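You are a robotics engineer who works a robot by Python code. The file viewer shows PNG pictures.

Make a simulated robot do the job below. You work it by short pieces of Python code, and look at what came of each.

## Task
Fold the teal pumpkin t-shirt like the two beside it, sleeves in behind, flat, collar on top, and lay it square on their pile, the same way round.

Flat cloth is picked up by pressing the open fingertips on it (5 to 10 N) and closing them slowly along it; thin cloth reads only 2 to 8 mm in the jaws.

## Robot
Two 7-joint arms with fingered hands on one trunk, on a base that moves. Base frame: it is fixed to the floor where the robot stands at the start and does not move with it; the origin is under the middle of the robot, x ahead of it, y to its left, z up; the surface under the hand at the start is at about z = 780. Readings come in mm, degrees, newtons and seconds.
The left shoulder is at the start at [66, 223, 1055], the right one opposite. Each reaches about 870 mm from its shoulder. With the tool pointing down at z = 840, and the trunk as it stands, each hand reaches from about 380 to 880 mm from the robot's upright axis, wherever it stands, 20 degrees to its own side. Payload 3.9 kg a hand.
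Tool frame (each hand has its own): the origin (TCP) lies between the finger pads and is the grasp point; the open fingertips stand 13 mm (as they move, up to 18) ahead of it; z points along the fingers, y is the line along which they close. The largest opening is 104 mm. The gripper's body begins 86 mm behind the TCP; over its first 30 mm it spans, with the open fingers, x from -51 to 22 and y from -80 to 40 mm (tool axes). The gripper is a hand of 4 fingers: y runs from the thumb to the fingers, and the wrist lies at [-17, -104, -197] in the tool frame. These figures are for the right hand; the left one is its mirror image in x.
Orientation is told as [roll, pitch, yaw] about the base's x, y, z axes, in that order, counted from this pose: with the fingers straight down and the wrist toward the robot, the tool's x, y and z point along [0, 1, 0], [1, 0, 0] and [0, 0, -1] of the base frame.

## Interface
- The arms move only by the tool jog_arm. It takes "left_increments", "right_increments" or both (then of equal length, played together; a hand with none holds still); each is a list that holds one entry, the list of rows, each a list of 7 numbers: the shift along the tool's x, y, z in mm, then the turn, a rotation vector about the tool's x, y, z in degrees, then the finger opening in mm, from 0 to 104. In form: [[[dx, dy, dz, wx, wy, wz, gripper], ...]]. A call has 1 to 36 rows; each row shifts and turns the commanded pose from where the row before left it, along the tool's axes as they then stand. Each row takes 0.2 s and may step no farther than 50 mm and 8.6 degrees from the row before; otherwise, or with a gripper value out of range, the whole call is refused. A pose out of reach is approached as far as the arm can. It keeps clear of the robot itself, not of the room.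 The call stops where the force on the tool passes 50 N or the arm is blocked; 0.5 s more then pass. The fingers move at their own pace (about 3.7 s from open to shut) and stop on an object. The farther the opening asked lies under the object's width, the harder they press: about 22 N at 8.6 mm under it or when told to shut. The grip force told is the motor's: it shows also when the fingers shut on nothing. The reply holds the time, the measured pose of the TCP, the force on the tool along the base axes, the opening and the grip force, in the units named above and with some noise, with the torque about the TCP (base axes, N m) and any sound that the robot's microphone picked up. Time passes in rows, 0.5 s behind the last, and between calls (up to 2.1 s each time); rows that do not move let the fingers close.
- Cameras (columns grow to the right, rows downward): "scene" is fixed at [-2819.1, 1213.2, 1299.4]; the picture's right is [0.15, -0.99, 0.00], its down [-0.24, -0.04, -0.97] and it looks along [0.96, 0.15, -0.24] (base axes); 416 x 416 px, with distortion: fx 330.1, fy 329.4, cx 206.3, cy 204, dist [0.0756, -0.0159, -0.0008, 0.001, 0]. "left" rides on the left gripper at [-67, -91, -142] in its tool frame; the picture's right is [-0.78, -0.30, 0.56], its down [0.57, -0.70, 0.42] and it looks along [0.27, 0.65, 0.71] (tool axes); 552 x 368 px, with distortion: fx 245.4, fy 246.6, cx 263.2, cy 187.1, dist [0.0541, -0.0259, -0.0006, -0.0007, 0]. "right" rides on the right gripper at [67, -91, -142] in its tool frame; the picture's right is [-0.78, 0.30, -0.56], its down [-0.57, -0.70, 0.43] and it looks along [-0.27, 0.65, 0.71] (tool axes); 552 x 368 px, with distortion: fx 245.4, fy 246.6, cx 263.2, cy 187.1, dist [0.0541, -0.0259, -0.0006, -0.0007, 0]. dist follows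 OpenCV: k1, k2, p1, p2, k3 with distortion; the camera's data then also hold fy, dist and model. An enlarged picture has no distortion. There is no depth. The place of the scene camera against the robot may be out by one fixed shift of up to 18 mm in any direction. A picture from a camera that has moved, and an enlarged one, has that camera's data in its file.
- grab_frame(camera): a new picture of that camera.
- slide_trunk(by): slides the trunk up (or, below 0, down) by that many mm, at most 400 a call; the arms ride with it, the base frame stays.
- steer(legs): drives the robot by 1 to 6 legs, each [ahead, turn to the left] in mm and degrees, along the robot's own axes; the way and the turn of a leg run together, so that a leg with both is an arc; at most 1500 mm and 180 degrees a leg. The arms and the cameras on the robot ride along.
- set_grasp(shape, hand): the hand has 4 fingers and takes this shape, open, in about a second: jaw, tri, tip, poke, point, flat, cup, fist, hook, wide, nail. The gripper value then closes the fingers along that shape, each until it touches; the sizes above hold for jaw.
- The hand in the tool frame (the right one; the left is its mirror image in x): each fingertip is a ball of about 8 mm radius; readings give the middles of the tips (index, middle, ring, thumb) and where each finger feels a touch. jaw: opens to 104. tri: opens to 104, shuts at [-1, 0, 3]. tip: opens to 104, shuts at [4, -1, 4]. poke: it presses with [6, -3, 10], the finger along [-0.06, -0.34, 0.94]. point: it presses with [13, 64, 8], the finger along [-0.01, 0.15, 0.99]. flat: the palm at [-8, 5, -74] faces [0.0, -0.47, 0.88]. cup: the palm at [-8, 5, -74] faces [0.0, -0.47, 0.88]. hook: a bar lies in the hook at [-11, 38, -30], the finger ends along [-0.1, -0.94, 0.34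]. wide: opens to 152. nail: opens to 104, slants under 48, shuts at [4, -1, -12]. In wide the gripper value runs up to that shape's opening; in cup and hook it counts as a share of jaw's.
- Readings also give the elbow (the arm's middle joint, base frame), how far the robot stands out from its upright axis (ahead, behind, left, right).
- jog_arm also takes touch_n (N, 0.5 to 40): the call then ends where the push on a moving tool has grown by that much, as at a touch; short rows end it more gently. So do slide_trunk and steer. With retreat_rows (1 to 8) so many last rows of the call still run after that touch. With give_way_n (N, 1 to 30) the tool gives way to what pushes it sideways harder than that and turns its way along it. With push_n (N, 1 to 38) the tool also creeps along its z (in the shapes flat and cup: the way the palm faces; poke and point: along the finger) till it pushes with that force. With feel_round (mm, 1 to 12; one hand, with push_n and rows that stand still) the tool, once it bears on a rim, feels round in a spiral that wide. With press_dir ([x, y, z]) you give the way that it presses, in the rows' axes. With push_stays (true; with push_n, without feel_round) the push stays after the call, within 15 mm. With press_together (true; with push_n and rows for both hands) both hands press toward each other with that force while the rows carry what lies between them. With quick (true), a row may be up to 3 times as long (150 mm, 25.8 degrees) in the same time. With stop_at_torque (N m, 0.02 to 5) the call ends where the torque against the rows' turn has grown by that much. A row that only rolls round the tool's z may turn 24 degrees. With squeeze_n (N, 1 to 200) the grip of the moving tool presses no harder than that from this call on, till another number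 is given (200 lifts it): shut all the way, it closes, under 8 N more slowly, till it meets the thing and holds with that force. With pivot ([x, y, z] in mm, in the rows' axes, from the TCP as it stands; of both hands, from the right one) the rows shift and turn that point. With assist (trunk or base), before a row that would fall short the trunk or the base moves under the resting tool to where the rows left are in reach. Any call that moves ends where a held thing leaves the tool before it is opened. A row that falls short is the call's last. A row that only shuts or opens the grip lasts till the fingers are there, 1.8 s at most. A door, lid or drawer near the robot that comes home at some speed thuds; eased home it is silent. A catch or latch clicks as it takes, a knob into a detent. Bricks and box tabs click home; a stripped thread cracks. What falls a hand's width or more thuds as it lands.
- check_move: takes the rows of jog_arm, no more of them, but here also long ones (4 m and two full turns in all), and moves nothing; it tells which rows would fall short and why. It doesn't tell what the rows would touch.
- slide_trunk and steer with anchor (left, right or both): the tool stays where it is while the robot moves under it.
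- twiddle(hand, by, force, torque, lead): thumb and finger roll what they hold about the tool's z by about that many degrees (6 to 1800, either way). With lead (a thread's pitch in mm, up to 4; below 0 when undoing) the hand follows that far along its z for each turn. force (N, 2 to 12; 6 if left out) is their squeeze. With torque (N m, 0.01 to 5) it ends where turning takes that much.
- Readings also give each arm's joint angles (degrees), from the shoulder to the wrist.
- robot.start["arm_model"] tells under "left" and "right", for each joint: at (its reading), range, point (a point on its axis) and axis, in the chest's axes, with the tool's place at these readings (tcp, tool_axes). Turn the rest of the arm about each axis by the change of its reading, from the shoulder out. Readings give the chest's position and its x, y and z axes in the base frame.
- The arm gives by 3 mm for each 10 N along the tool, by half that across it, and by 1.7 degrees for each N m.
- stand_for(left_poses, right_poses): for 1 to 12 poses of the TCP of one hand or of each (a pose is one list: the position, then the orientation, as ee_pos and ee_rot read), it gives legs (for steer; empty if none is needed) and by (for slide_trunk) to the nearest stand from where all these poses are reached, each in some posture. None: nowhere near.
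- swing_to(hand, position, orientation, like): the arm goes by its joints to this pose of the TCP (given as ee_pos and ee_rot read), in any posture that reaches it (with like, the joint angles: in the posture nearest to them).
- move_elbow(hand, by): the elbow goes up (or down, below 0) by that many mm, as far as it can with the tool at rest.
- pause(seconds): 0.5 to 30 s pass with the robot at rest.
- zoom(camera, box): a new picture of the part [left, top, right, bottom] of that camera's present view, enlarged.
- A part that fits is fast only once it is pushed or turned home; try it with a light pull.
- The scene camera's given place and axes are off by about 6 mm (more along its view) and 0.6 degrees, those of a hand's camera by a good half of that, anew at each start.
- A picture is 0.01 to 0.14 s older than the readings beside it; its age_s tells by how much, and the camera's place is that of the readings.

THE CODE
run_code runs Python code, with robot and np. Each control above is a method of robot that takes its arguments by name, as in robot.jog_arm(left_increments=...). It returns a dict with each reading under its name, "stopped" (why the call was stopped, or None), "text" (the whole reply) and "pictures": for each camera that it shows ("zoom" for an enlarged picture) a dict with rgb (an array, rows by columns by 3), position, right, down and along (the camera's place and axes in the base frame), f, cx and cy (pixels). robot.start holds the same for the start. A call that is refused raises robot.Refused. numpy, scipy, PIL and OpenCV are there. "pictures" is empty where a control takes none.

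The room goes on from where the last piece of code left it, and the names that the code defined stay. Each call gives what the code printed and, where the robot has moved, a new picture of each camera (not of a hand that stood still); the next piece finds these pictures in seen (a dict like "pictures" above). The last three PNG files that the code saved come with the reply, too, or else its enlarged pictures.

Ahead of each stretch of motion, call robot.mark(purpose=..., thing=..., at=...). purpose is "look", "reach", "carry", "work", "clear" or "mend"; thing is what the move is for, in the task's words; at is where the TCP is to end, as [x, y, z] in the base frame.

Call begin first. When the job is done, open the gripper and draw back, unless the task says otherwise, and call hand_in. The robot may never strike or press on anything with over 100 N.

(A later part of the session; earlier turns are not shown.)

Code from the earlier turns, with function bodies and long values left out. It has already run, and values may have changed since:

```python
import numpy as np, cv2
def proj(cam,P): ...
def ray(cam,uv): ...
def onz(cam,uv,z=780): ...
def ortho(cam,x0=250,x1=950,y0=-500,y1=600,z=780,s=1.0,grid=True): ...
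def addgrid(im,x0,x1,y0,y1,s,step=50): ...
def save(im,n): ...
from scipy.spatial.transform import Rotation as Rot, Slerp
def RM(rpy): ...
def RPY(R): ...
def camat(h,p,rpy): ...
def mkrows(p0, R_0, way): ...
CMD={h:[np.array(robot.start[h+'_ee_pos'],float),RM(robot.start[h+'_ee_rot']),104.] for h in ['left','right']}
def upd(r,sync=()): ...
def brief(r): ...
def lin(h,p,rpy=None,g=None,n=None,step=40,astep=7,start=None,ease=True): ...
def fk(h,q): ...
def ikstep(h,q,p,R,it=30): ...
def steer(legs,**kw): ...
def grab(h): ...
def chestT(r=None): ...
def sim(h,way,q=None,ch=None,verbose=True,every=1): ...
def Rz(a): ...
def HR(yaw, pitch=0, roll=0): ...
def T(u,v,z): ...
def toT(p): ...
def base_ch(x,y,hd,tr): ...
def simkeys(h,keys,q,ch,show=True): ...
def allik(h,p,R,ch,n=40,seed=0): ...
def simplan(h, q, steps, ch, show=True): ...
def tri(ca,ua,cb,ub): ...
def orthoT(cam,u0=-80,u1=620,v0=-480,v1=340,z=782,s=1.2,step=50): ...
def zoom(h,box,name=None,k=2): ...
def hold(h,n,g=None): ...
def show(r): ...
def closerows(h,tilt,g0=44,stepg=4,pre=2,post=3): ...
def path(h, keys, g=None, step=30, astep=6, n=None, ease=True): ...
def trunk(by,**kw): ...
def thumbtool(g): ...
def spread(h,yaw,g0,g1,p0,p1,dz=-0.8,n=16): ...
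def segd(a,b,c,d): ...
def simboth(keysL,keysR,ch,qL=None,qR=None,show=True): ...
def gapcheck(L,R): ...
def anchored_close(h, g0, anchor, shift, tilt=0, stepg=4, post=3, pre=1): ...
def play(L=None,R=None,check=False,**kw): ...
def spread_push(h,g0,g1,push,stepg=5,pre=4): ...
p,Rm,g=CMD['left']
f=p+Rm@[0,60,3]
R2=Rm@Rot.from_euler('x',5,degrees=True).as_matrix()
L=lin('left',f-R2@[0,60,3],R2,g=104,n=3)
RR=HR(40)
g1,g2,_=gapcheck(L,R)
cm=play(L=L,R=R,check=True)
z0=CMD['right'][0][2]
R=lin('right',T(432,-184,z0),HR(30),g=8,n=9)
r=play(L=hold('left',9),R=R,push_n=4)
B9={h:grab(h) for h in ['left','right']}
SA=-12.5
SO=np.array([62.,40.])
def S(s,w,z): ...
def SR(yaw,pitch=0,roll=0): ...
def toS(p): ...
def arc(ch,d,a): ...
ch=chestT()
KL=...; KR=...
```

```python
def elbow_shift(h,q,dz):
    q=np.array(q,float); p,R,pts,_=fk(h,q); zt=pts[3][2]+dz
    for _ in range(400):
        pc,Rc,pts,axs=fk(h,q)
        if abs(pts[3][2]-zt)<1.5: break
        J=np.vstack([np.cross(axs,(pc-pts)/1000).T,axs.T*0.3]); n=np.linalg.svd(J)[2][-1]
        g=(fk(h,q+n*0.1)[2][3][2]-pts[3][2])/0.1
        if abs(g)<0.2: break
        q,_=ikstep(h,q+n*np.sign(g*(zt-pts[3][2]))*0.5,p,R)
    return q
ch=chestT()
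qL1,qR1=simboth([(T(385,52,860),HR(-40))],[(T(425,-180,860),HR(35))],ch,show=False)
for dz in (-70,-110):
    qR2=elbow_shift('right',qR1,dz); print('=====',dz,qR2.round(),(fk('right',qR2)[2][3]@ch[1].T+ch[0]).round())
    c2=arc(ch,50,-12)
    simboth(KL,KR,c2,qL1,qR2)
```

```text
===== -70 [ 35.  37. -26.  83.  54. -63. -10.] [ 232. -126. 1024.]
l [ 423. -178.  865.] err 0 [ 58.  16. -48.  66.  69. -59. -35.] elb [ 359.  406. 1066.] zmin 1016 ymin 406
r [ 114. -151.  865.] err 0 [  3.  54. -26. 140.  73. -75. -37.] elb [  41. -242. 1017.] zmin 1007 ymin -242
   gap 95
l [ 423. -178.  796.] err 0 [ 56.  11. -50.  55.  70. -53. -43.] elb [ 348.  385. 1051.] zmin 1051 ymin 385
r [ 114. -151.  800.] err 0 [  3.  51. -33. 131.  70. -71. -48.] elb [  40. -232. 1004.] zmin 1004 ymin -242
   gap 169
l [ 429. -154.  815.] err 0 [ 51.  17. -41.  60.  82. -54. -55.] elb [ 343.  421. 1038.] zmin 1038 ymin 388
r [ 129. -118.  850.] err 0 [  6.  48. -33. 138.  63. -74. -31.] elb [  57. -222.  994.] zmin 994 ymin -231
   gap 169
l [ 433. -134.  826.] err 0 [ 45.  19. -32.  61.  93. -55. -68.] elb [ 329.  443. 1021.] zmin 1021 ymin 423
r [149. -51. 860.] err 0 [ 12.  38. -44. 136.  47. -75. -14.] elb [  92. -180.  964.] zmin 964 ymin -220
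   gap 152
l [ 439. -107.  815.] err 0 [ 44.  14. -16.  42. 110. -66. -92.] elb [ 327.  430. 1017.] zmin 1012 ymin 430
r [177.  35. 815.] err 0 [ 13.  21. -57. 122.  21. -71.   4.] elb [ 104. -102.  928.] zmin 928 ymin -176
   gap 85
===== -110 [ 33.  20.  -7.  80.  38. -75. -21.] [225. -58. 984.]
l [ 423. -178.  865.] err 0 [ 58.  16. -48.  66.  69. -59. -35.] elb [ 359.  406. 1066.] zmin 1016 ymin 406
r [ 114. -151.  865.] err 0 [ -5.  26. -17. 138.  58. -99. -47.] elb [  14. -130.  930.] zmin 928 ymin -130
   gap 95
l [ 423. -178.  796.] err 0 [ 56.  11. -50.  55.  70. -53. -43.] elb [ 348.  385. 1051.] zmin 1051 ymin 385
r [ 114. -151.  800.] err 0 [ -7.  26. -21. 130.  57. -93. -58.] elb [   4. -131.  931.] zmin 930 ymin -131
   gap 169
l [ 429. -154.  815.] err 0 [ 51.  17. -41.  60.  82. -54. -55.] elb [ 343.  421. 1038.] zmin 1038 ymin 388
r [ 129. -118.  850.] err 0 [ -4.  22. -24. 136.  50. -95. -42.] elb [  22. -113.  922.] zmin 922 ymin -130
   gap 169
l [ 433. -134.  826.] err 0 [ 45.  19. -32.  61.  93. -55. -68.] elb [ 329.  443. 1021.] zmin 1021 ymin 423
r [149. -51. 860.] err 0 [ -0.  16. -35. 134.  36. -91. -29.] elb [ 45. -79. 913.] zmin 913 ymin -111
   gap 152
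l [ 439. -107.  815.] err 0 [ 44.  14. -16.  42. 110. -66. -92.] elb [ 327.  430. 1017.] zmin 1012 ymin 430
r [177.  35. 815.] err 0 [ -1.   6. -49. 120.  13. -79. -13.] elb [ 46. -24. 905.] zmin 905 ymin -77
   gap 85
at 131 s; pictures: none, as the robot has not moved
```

```python
robot.mark(purpose='reach',thing='right sleeve and right hem corner of the teal t-shirt',at=S(92,-175,865).round().tolist())
L=lin('left',T(383,48,862),HR(-42),g=104,n=4); L=[(p,R,104. if i<1 else 36.) for i,(p,R,g) in enumerate(L)]
R=lin('right',T(422,-180,862),HR(37),g=8,n=4); R=[(p,Q,8. if i<1 else 72.) for i,(p,Q,g) in enumerate(R)]
r=play(L=L,R=R)
r=robot.move_elbow(hand='right',by=-88); upd(r,['right']); brief(r)
r=steer([[52,-12]])
L=path('left',[(S(400,-135,862),SR(-78,-6))],g=36,n=15)
R=path('right',[(S(92,-175,865),SR(92))],g=76,n=15)
g1,g2,_=gapcheck(L,R); cm=play(L=L,R=R,check=True)
if g1>0 and g2>25 and 'every row is in reach' in cm['text']:
    r=play(L=L,R=R); show(r)
def orthoS(cam,s0=-40,s1=500,w0=-280,w1=200,z=785,k=1.2,step=50):
    ss=np.arange(s1,s0,-1/k); ws=np.arange(w1,w0,-1/k); Ss,Ww=np.meshgrid(ss,ws,indexing='ij')
    P=S(0,0,z)+Ss[...,None]*(S(1,0,0)-S(0,0,0))+Ww[...,None]*(S(0,1,0)-S(0,0,0))
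    uv=np.nan_to_num(proj(cam,P),nan=-10).astype(np.float32)
    return addgrid(cv2.remap(np.ascontiguousarray(cam['rgb']),uv[...,0],uv[...,1],cv2.INTER_CUBIC),s0,s1,w0,w1,k,step)
C1={h:grab(h) for h in ['left','right']}
save(np.hstack([orthoS(C1['left']),orthoS(C1['right'])]),'b.png')
Zl=zoom('left',[180,100,400,320]); Zr=zoom('right',[115,160,335,360],'c.png')
save(np.hstack([orthoS(Zl,300,480,-220,-60,784,3.5,20),orthoS(Zr,20,200,-250,-90,792,3.5,20)]),'a.png')
```

```text
t 131.9 stopped None
  left [573.5, 284.2, 859.4] [-0.1, 0.6, -36.5] F [0.0, 0.0, 0.1] open 44.6 grip 0.1 elb [208.1, 546.9, 1016.0]
  right [631.4, 59.4, 860.1] [0.3, 0.2, 42.6] F [0.0, -0.2, 0.2] open 72.9 grip 0.1 elb [248.0, -171.0, 1092.8]
t 133.5 stopped None
  left [573.4, 283.9, 859.1] [-0.1, 0.6, -36.5] F [-0.1, -0.1, 0.2] open 36.0 grip 0.0 elb [208.1, 546.9, 1016.0]
  right [631.9, 58.6, 859.1] [0.4, 0.4, 42.6] F [-0.1, 0.0, 0.0] open 72.9 grip 0.1 elb [229.9, -104.0, 1006.0]
t 135.1 stopped None
  left [625.3, 148.9, 858.7] [-0.1, 0.6, -48.9] F [0.0, -0.1, 0.2] open 36.0 grip 0.0 elb [322.1, 483.0, 1016.1]
  right [635.7, -83.2, 859.2] [0.4, 0.4, 30.1] F [0.2, -0.1, 0.1] open 72.9 grip 0.0 elb [207.1, -158.0, 1005.0]
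  base [-8.2, 217.0, -7.4] [750.0, 240.0, 380.0, 420.0]
left err 0 q [ 57.  17. -48.  67.  68. -59. -35.] elb [ 361.  408. 1061.] ymin 408 zmin 1018
right err 0 q [ -2.  44. -21. 140.  68. -84. -40.] elb [  28. -207.  977.] ymin -207 zmin 973
arm gap 94  door gap 44
every row is in reach
left fingertips at the last pose, as now bent (base frame): [[626.0, 35.0, 858.0], [646.0, 37.0, 860.0], [667.0, 39.0, 867.0], [631.0, 88.0, 859.0]]
right fingertips at the last pose, as now bent (base frame): [[315.0, 105.0, 861.0], [337.0, 104.0, 861.0], [359.0, 101.0, 864.0], [318.0, 16.0, 862.0]]
t 138.4 stopped None
  left [633.1, 61.9, 862.4] [6.0, -1.1, -85.1] F [-0.2, 0.2, 0.4] open 36.0 grip 0.2 elb [360.9, 409.0, 1061.0]
  right [321.4, 60.9, 865.0] [-0.3, 0.0, 84.6] F [0.1, 0.3, -0.4] open 76.9 grip 0.1 elb [26.0, -208.0, 980.1]
left T [ 423.5 -178.   862.4] cmd [ 423.3 -178.4  862. ] [('left_fingertips', [[-8.8, 26.0, 3.3], [11.1, 25.9, 3.9], [31.9, 26.2, 0.8], [-0.8, -26.4, 3.1]])] [56.6, 16.5, -47.8, 67.3, 67.0, -59.5, -34.2]
right T [ 113.  -150.2  865. ] cmd [ 113.9 -150.8  865. ] [('right_fingertips', [[10.7, 44.3, 3.4], [-10.4, 45.4, 3.0], [-33.2, 45.0, 0.9], [-0.7, -46.9, 2.7]])] [-2.0, 44.2, -21.7, 140.5, 67.4, -83.4, -40.0]
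at 138 s; pictures: scene, right, left, b.png, c.png, a.png
```

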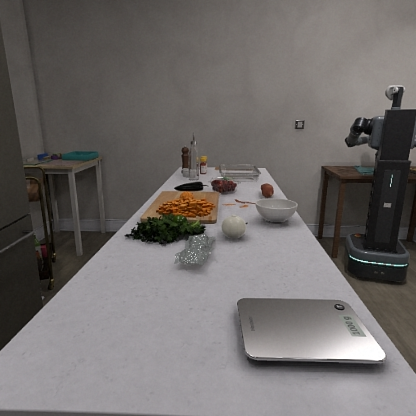

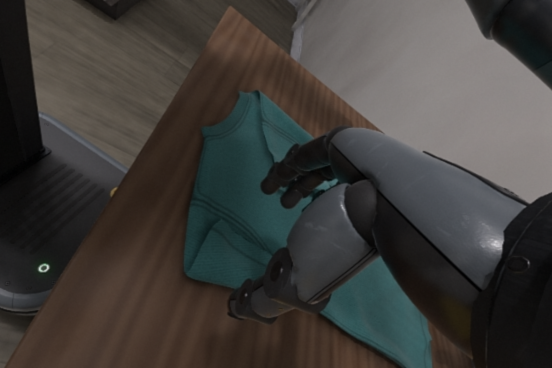

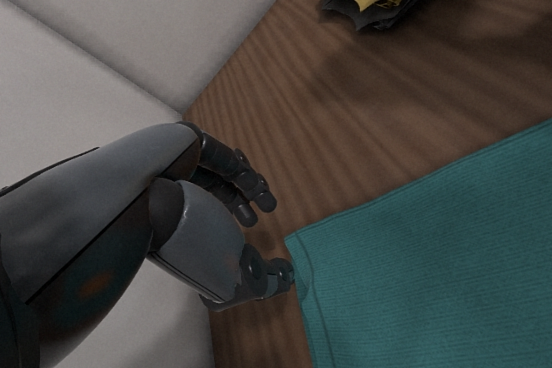

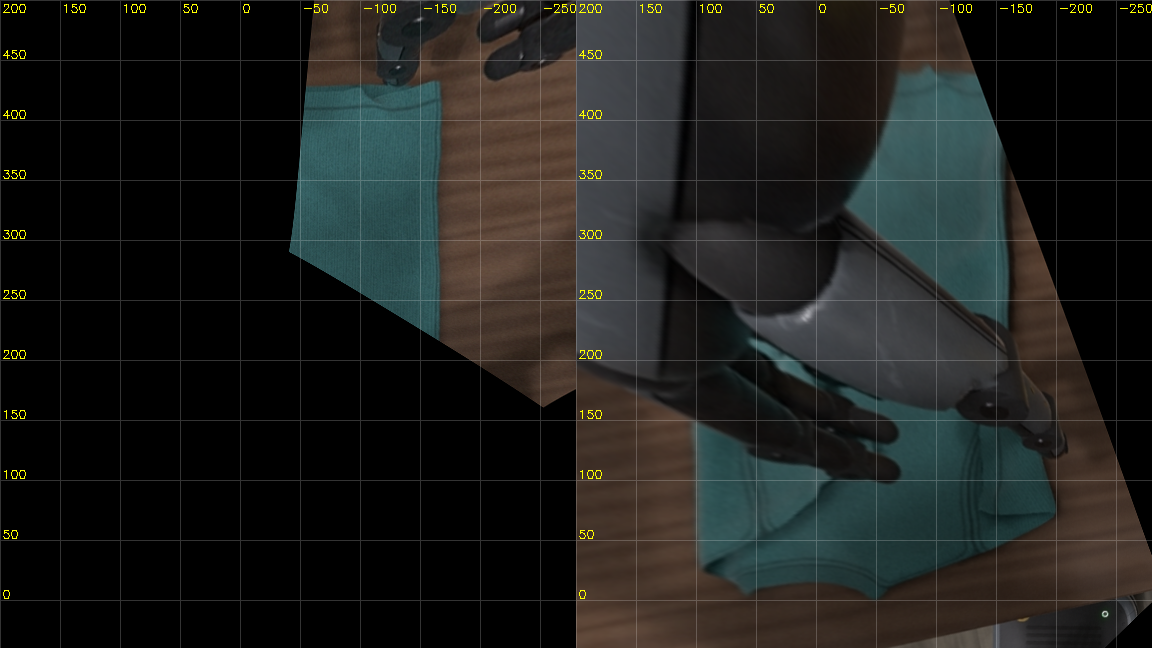

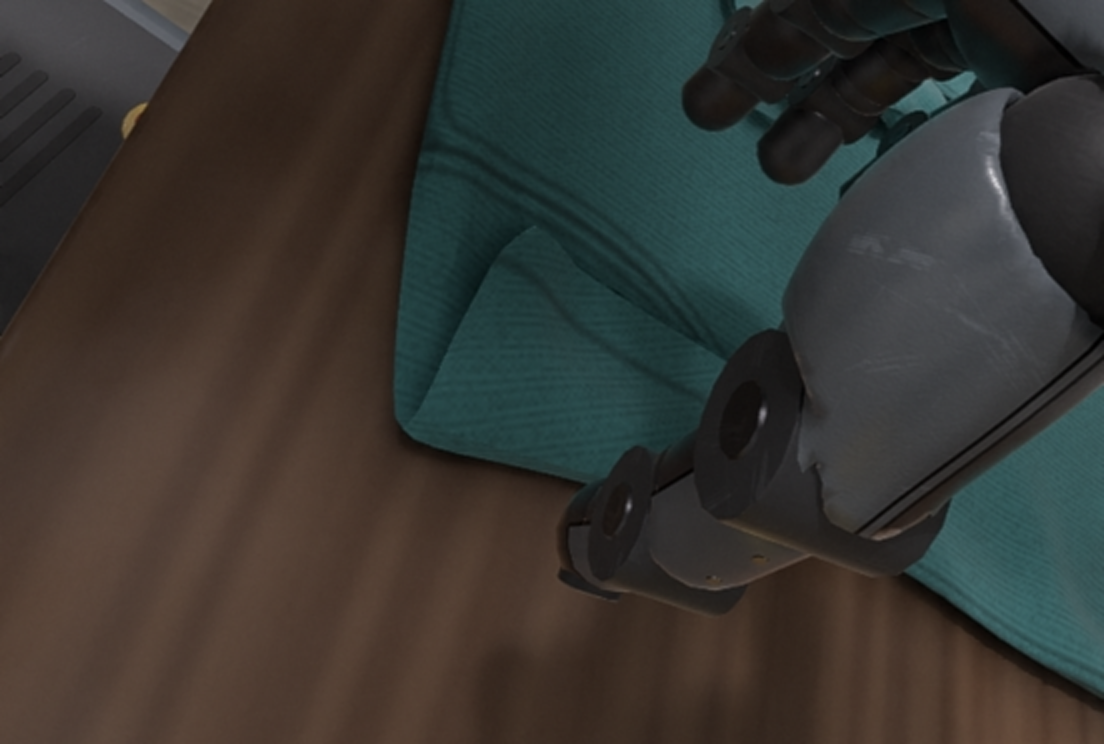

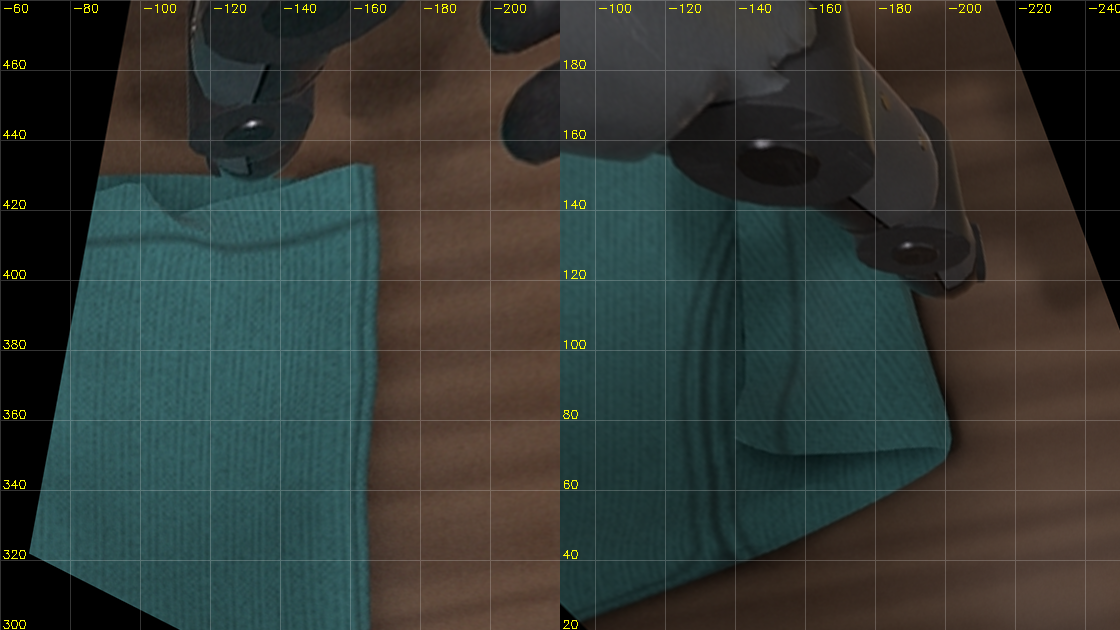

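```python
def tl(R,a): return R@Rot.from_euler('x',a,degrees=True).as_matrix()
robot.mark(purpose='reach',thing='right sleeve and right hem corner of the teal t-shirt',at=S(91,-168,802).round().tolist())
RL=tl(SR(-82,-4),-0.5); RR=tl(SR(97),-3.5)
L=lin('left',S(390,-144,799),RL,g=34,n=6); R=lin('right',S(91,-168,803),RR,g=71,n=6)
g1,g2,_=gapcheck(L+[(S(390,-144,790),RL,34)],R); cm=play(L=L+[(S(390,-144,790),RL,34)],R=R,check=True)
if g2>25 and 'every row is in reach' in cm['text']:
    r=play(L=L,R=R)
    robot.mark(purpose='work',thing='pinch the right hem corner of the teal t-shirt',at=S(390,-127,794).round().tolist())
    r=play(L=hold('left',6),push_n=6); print(r['left_wrist_torque'])
    if r['left_contact_force'][2]>3:
        r=play(L=anchored_close('left',34,'thumb',18),push_n=6); CMD['left'][2]=0
    show(r)
zoom('left',[200,150,360,320],'a.png');zoom('right',[135,140,335,350],'b.png')
```

```text
left err 0 q [ 56.  10. -49.  52.  73. -55. -48.] elb [ 351.  375. 1052.] ymin 375 zmin 1052
right err 0 q [ -3.  42. -26. 131.  69. -78. -53.] elb [  20. -198.  971.] ymin -207 zmin 971
arm gap 167  door gap 44
every row is in reach
left fingertips at the last pose, as now bent (base frame): [[613.0, 28.0, 787.0], [633.0, 28.0, 788.0], [654.0, 29.0, 793.0], [622.0, 80.0, 787.0]]
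right fingertips at the last pose, as now bent (base frame): [[311.0, 113.0, 802.0], [333.0, 113.0, 802.0], [355.0, 113.0, 805.0], [322.0, 21.0, 798.0]]
t 140.2 stopped None
  left [621.6, 54.4, 799.2] [3.9, -1.2, -89.1] F [-0.2, -0.1, 0.3] open 35.0 grip 0.0 elb [352.0, 381.1, 1051.1]
  right [321.9, 67.8, 803.4] [0.2, -3.3, 89.8] F [0.2, -0.2, 0.7] open 71.9 grip 0.0 elb [19.9, -197.1, 970.0]
t 142.1 stopped None
  left [622.2, 53.5, 793.5] [4.0, -1.1, -89.1] F [-1.5, -0.2, 6.7] open 33.7 grip 0.1 elb [350.9, 374.9, 1052.1]
  right [320.8, 67.4, 803.5] [0.1, -3.3, 89.8] F [0.0, -0.2, 0.2] open 71.9 grip 0.0 elb [19.9, -197.1, 970.0]
[0.2, 0.02, 0.06]
t 144.7 stopped None
  left [621.9, 70.3, 792.1] [3.9, -1.7, -89.1] F [-0.8, -1.7, 7.3] open 7.6 grip 21.9 elb [349.0, 394.0, 1043.9]
  right [320.8, 67.6, 803.5] [0.1, -3.3, 89.8] F [-0.2, -0.1, -0.1] open 71.9 grip 0.1 elb [19.9, -197.1, 970.0]
left T [ 413.1 -168.6  792.1] cmd [ 413.1 -168.6  792.1] [('left_fingertips', [[-7.8, 14.2, 3.3], [10.7, 10.8, 3.5], [30.2, 7.6, -0.1], [-1.0, -1.3, -0.9]]), ('left_touch', [[-11.5, 15.0, 12.6], None, None, None])] [54.0, 12.5, -47.9, 57.0, 72.3, -56.4, -47.5]
right T [ 113.  -143.5  803.5] cmd [ 114.5 -143.7  803. ] [('right_fingertips', [[10.7, 42.8, 3.8], [-9.7, 42.6, 3.5], [-33.0, 44.0, 1.4], [0.0, -43.4, 3.0]])] [-3.2, 41.9, -26.3, 131.1, 68.3, -78.5, -52.8]
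at 145 s; pictures: scene, right, left, a.png, b.png
```

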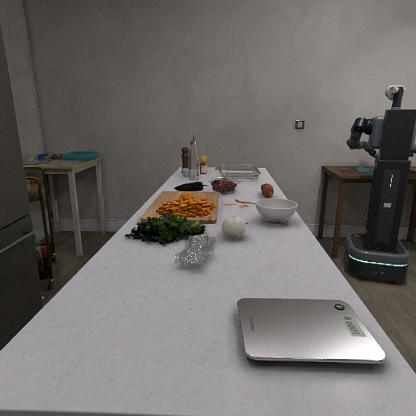

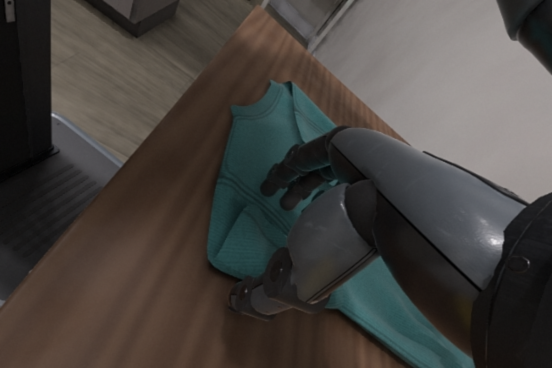

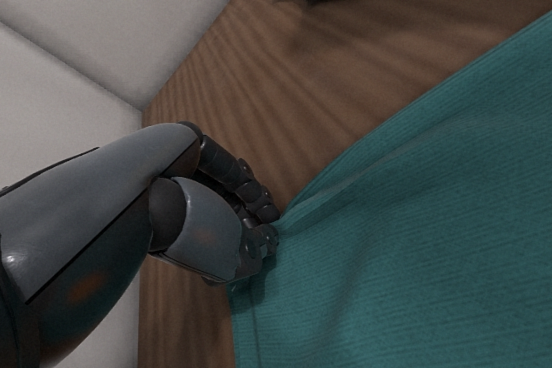

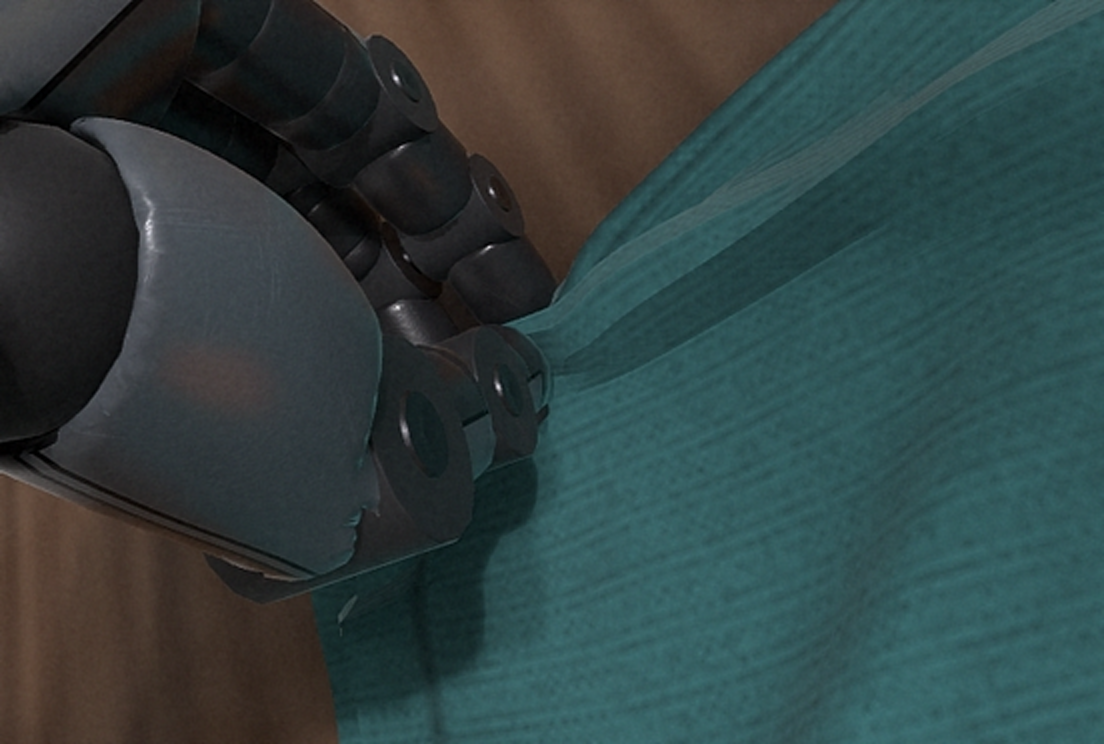

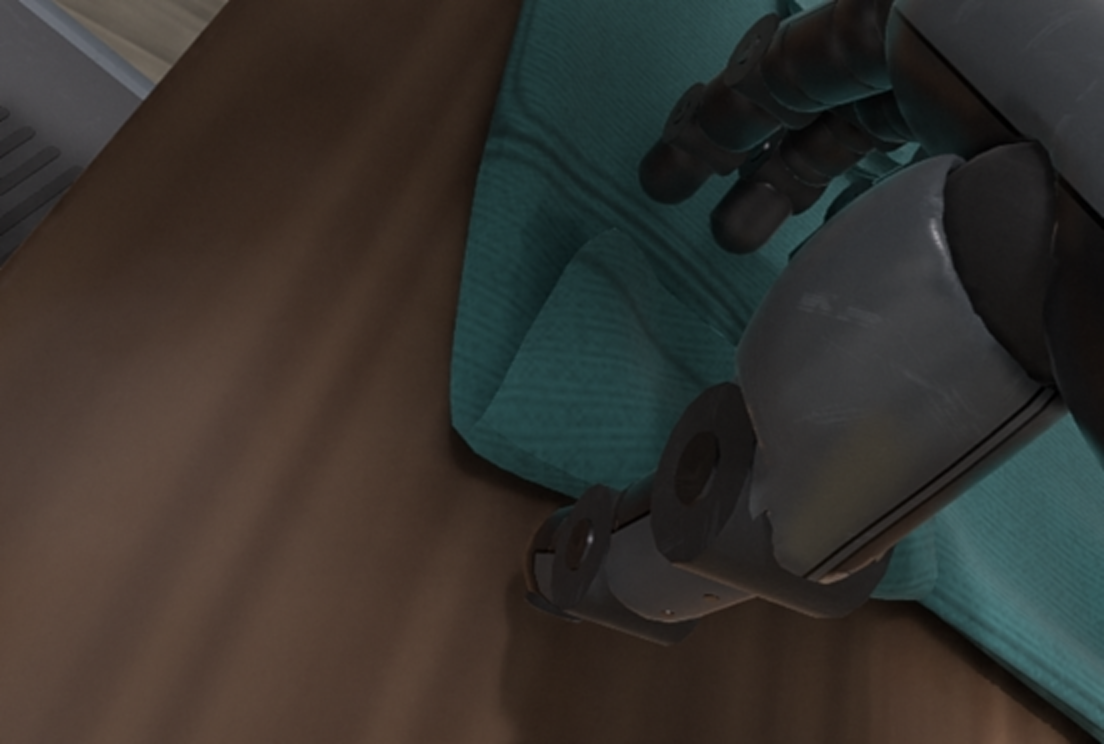

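```python
robot.mark(purpose='work',thing='pinch the right sleeve end of the teal t-shirt',at=S(93,-188,801).round().tolist())
p,Rm,_=CMD['right']; y=Rm[:,1].copy(); y[2]=0; y/=np.linalg.norm(y)
p0=p.copy(); p0[2]=801
R=[(p0,Rm,71.)]+[(p0-y*(71-g)*0.28,Rm,float(g)) for g in range(66,30,-5)]
p1=R[-1][0]
R+=[(p1-y*2.5,Rm,25.),(p1-y*5,Rm,19.),(p1-y*7.5,Rm,13.),(p1-y*9,Rm,0.),(p1-y*9,Rm,0.),(p1-y*9,Rm,0.)]
r=play(R=R); show(r)
zoom('right',[170,150,330,320],'b.png')
if r['right_opening']>3:
    robot.mark(purpose='work',thing='fold the right side and sleeve of the teal t-shirt in',at=S(112,24,818).round().tolist())
    R=path('right',[(S(94,-172,830),SR(94)),(S(98,-132,857),SR(88))],g=0,n=6)
    L=path('left',[(S(390,-125,804),SR(-81,-5,-4)),(S(390,-118,815),SR(-81,-5,-12))],g=0,n=6)
    g1,g2,_=gapcheck(L,R)
    if g2>20: r=play(L=L,R=R); show(r)
zoom('left',[180,110,400,340],'a.png');zoom('right',[130,110,350,360],'c.png')
```

```text
t 148.2 stopped None
  left [621.9, 70.4, 792.1] [3.9, -1.7, -89.1] F [-0.9, -2.0, 7.2] open 7.3 grip 22.1 elb [349.0, 394.0, 1043.9]
  right [321.0, 47.8, 801.6] [0.1, -3.3, 89.8] F [0.6, 0.1, 0.5] open 0.0 grip 14.8 elb [13.9, -204.0, 976.9]
left T [ 413.1 -168.5  792.1] cmd [ 413.1 -168.6  792.1] [('left_fingertips', [[-7.8, 14.2, 3.3], [10.7, 10.8, 3.5], [29.8, 7.9, -0.5], [-1.0, -1.3, -0.9]]), ('left_touch', [[-11.8, 15.2, 13.7], None, None, None])] [54.0, 12.5, -47.9, 57.0, 72.3, -56.4, -47.5]
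right T [ 111.4 -163.2  801.6] cmd [ 112.5 -163.8  801. ] [('right_fingertips', [[7.0, 2.2, 4.5], [-11.3, 3.4, 5.4], [-29.9, 1.7, 1.5], [-1.0, -9.5, 4.0]])] [-4.4, 43.7, -23.4, 130.4, 71.2, -78.6, -55.4]
at 149 s; pictures: scene, right, b.png, a.png, c.png
```

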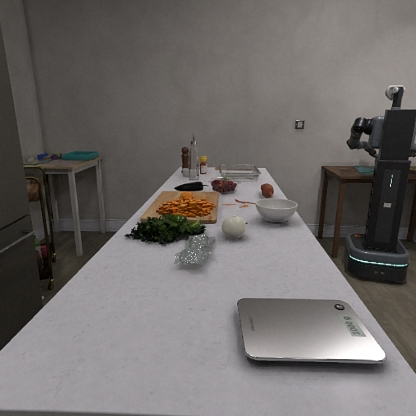

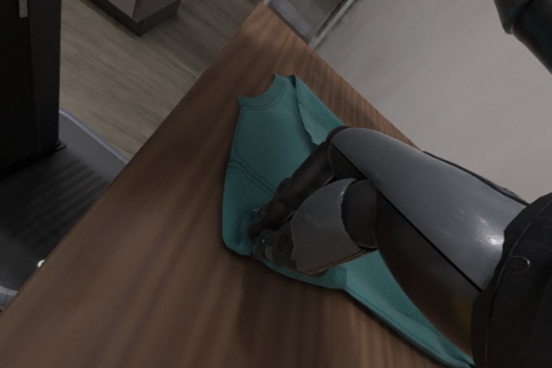

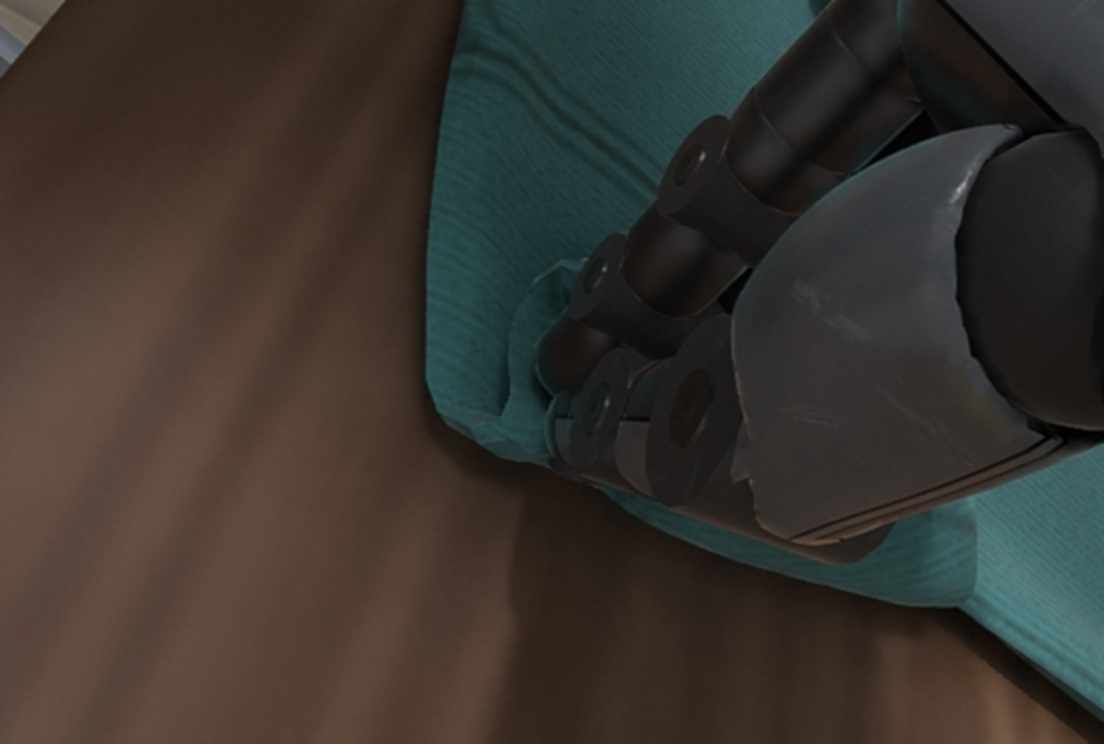

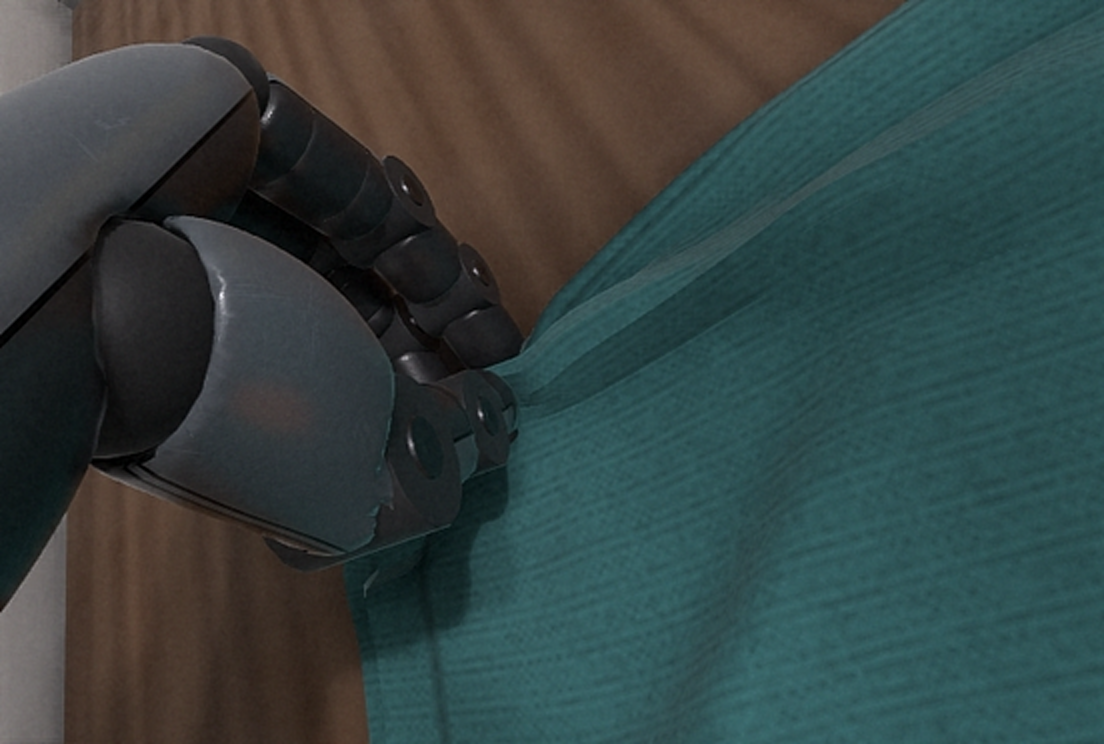

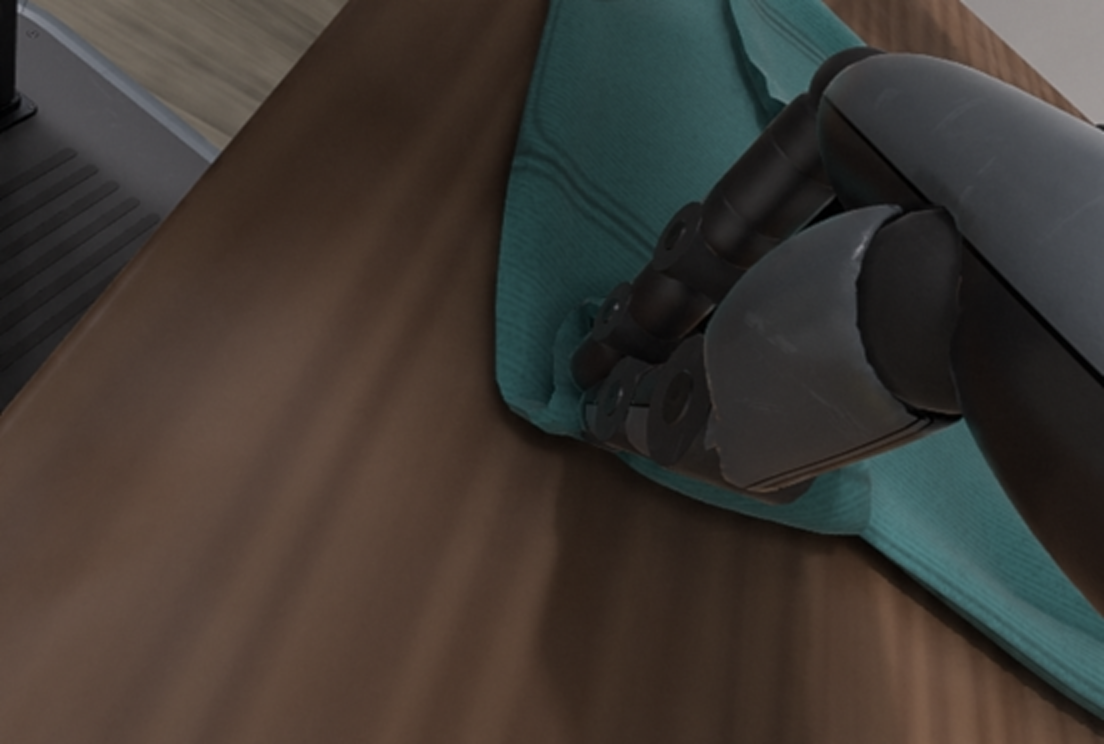

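```python
robot.mark(purpose='mend',thing='take the right sleeve end of the teal t-shirt anew',at=S(91,-174,818).round().tolist())
Rm=CMD['right'][1]
R=[(S(91,-187,812),Rm,0.),(S(91,-182,820),Rm,30.),(S(91,-175,820),Rm,66.),(S(91,-175,820),Rm,66.)]
r=play(R=R); show(r)
Zr=zoom('right',[150,150,330,340],'c.png')
save(orthoS(Zr,20,200,-250,-90,792,4,20),'a.png')
print(toS(Zr['position']))
```

```text
t 149.9 stopped None
  left [621.9, 70.5, 792.1] [3.9, -1.7, -89.1] F [-0.7, -1.8, 7.3] open 7.3 grip 22.5 elb [349.0, 394.0, 1043.9]
  right [320.3, 60.8, 821.4] [0.1, -3.3, 89.8] F [0.0, 0.1, 0.4] open 47.5 grip 0.1 elb [20.0, -204.0, 976.0]
left T [ 413.1 -168.4  792.1] cmd [ 413.1 -168.6  792.1] [('left_fingertips', [[-7.8, 14.2, 3.3], [10.7, 10.8, 3.5], [29.8, 7.9, -0.5], [-1.0, -1.3, -0.9]]), ('left_touch', [[-11.6, 15.0, 12.8], None, None, None])] [54.0, 12.5, -47.9, 57.0, 72.3, -56.4, -47.5]
right T [ 111.9 -150.2  821.4] cmd [ 113.  -150.5  820. ] [('right_fingertips', [[10.1, 34.4, 4.1], [-11.0, 33.6, 4.4], [-32.2, 33.4, 1.0], [-0.6, -37.0, 2.9]])] [-3.1, 43.5, -23.9, 133.3, 70.8, -79.8, -51.5]
[  35.82084032 -280.6796656   957.5       ]
at 150 s; pictures: scene, right, c.png, a.png
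```

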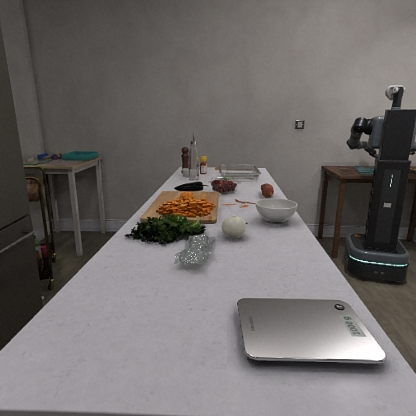

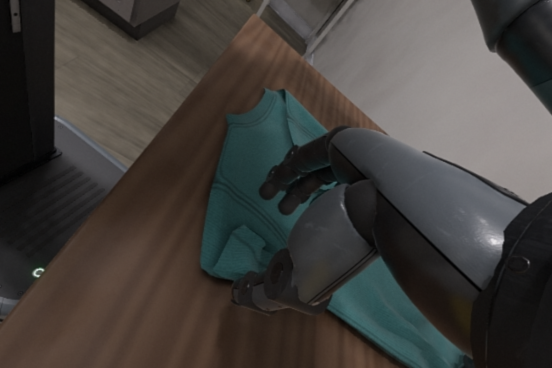

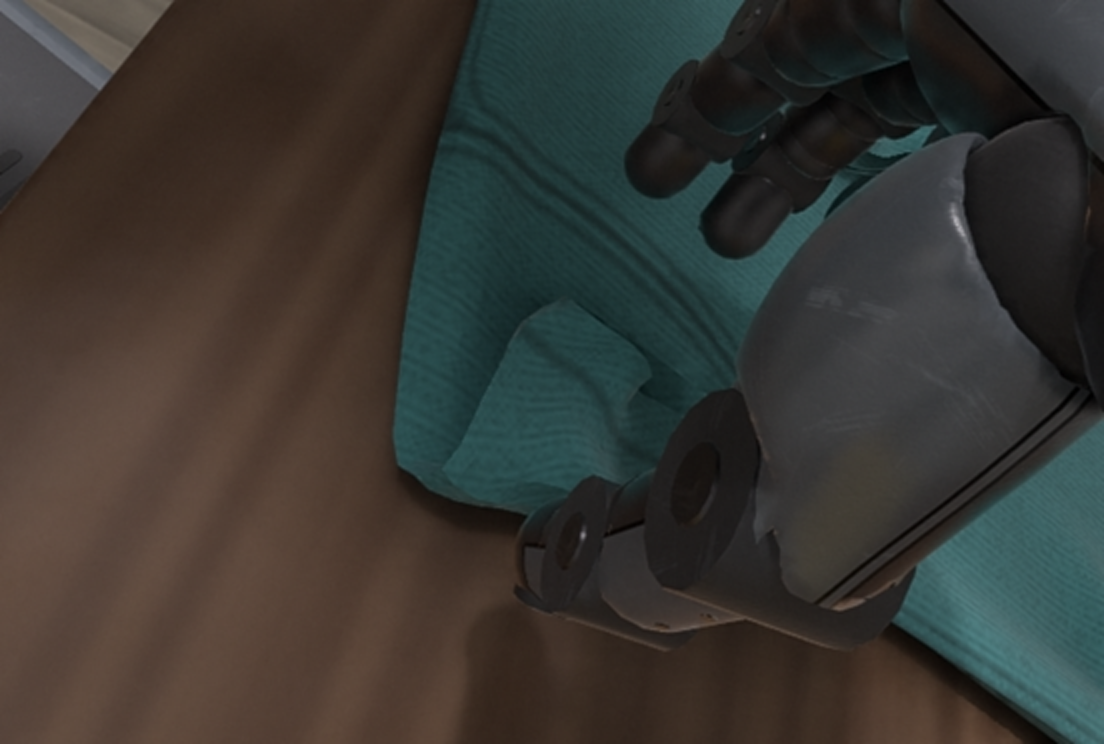

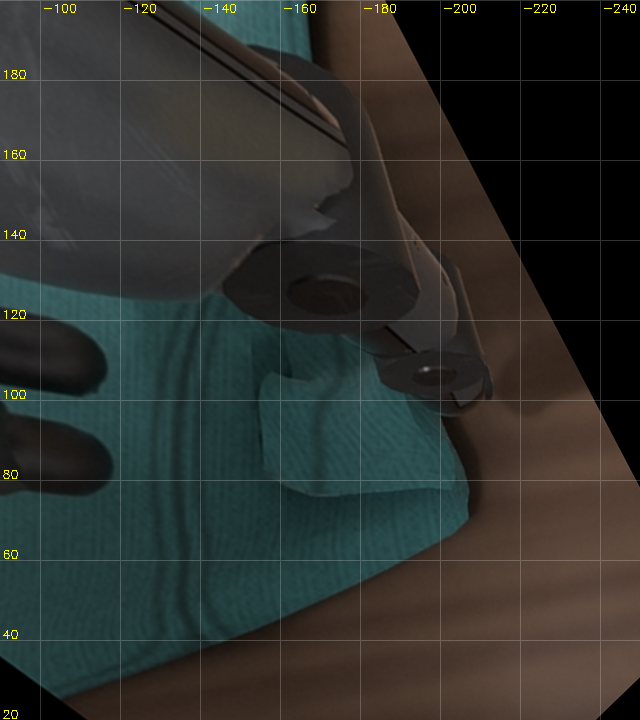

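```python
Rm=tl(SR(97),-2.5); y=Rm[:,1].copy(); y[2]=0; y/=np.linalg.norm(y)
p0=S(92,-175,797.3)
robot.mark(purpose='mend',thing='take the right sleeve end of the teal t-shirt anew',at=S(94,-190,798).round().tolist())
R=lin('right',p0,Rm,g=64,n=4)+[(p0,Rm,64.)]+[(p0-y*(64-g)*0.25,Rm,float(g)) for g in range(59,28,-5)]
r=play(R=R); show(r)
Zr=zoom('right',[170,150,330,320],'c.png')
```

```text
t 153.0 stopped None
  left [622.0, 70.5, 792.1] [3.9, -1.7, -89.1] F [-1.0, -1.9, 7.4] open 7.3 grip 22.2 elb [349.0, 394.0, 1043.9]
  right [321.2, 52.1, 798.2] [-0.1, -2.3, 89.8] F [0.3, -0.2, 0.4] open 26.7 grip 9.5 elb [17.0, -204.1, 976.9]
left T [ 413.2 -168.4  792.1] cmd [ 413.1 -168.6  792.1] [('left_fingertips', [[-7.8, 14.2, 3.3], [10.7, 10.8, 3.5], [29.8, 7.9, -0.5], [-1.0, -1.3, -0.9]]), ('left_touch', [[-12.5, 15.5, 12.8], None, None, None])] [54.0, 12.5, -47.9, 57.0, 72.3, -56.4, -47.5]
right T [ 112.  -158.9  798.2] cmd [ 113.1 -159.5  797.3] [('right_fingertips', [[8.6, 14.0, 2.3], [-10.7, 19.2, 3.2], [-31.4, 18.8, 0.9], [1.4, -10.8, -0.1]])] [-3.7, 43.8, -25.3, 130.5, 69.3, -78.0, -54.4]
at 154 s; pictures: scene, right, c.png
```

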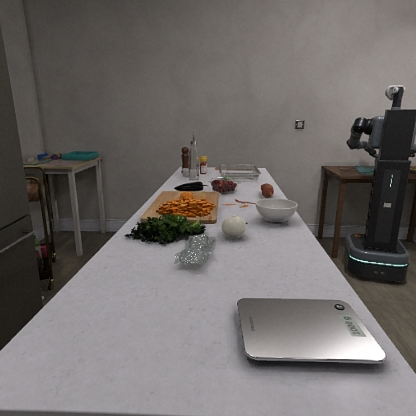

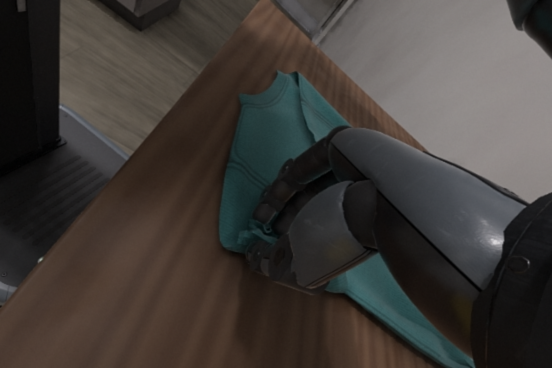

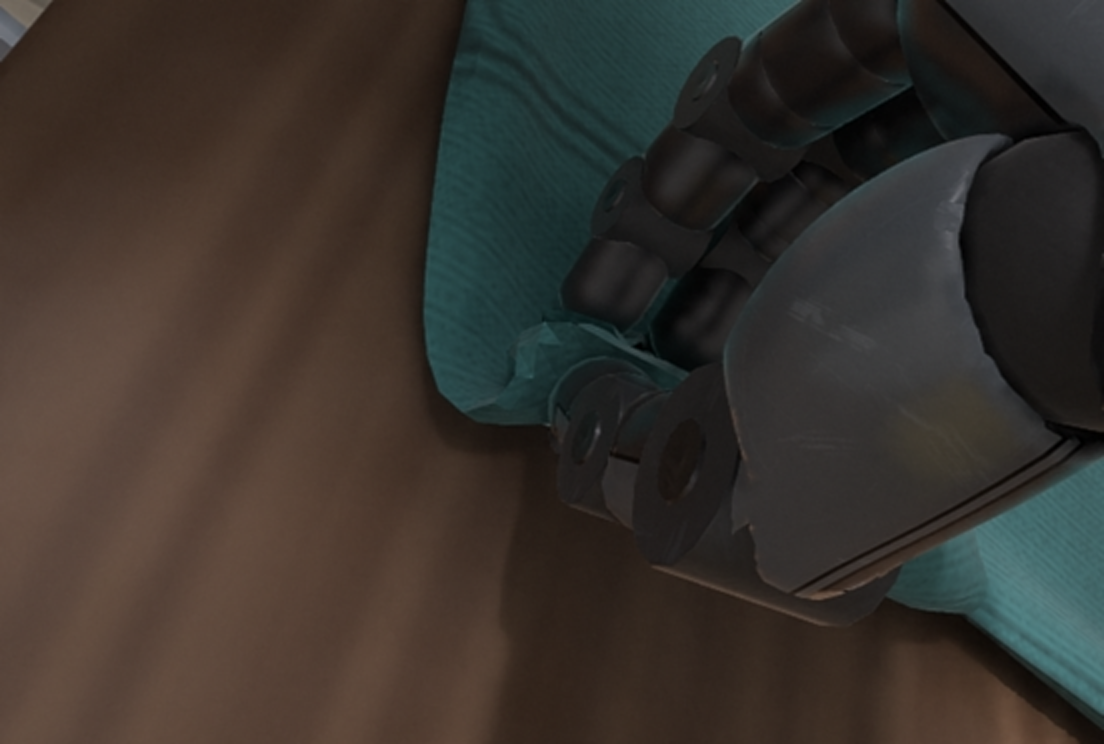

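```python
p1=CMD['right'][0].copy()
R=[(p1-y*2,Rm,22.),(p1-y*4,Rm,14.),(p1-y*5,Rm,0.),(p1-y*5,Rm,0.),(p1-y*5,Rm,0.)]
r=play(R=R); show(r)
if r['right_opening']>3:
    robot.mark(purpose='work',thing='fold the right side and sleeve of the teal t-shirt in',at=S(112,24,818).round().tolist())
    R=path('right',[(S(94,-172,830),SR(94)),(S(98,-132,857),SR(88))],g=0,n=6)
    L=path('left',[(S(390,-125,804),SR(-81,-5,-4)),(S(390,-118,815),SR(-81,-5,-12))],g=0,n=6)
    g1,g2,_=gapcheck(L,R)
    if g2>20: r=play(L=L,R=R); show(r)
zoom('left',[180,110,400,340],'a.png');zoom('right',[130,110,350,360],'c.png')
```

```text
t 155.3 stopped None
  left [622.0, 70.5, 792.1] [3.9, -1.7, -89.1] F [-0.8, -2.0, 7.3] open 7.3 grip 22.4 elb [349.0, 394.0, 1043.9]
  right [321.2, 47.4, 798.8] [-0.1, -2.3, 89.8] F [0.3, 0.4, 0.9] open 7.6 grip 22.2 elb [15.0, -206.0, 978.1]
left T [ 413.2 -168.4  792.1] cmd [ 413.1 -168.6  792.1] [('left_fingertips', [[-7.8, 14.2, 3.3], [10.7, 10.8, 3.5], [29.8, 7.9, -0.5], [-1.0, -1.3, -0.9]]), ('left_touch', [[-11.6, 14.6, 12.6], None, None, None])] [54.0, 12.5, -47.9, 57.0, 72.3, -56.4, -47.5]
right T [ 111.6 -163.6  798.8] cmd [ 112.6 -164.5  797.3] [('right_fingertips', [[7.5, 9.7, 4.0], [-10.9, 11.2, 2.5], [-30.2, 6.5, 1.2], [0.7, -6.7, 0.1]])] [-4.1, 44.3, -24.5, 130.5, 70.1, -78.1, -54.9]
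left err 0 q [ 49.  17. -41.  64.  79. -55. -53.] elb [ 340.  425. 1030.] ymin 400 zmin 1030
right err 0 q [  2.  39. -30. 138.  58. -81. -32.] elb [  48. -189.  964.] ymin -206 zmin 964
arm gap 160  door gap 45
t 157.0 stopped None
  left [625.6, 81.7, 811.1] [3.0, -11.9, -88.2] F [-0.1, -0.2, 0.1] open 7.3 grip 21.5 elb [341.1, 424.9, 1028.9]
  right [333.0, 103.6, 858.2] [0.2, 0.0, 80.8] F [0.0, -0.5, 0.1] open 1.7 grip 22.2 elb [48.1, -186.9, 962.9]
left T [ 417.8 -157.6  811.1] cmd [ 417.2 -159.6  815. ] [('left_fingertips', [[-7.8, 14.2, 3.3], [10.7, 10.8, 3.5], [29.8, 7.9, -0.5], [-1.0, -1.3, -0.9]])] [48.7, 16.8, -41.3, 63.6, 78.6, -55.1, -53.0]
right T [ 128.5 -108.7  858.2] cmd [ 129.1 -110.1  857. ] [('right_fingertips', [[7.3, 9.3, 4.6], [-10.9, 9.9, 4.3], [-30.2, 3.0, 0.2], [-0.1, -5.8, 0.7]])] [2.3, 39.1, -30.3, 138.6, 58.3, -82.0, -32.0]
at 158 s; pictures: scene, right, left, a.png, c.png
```

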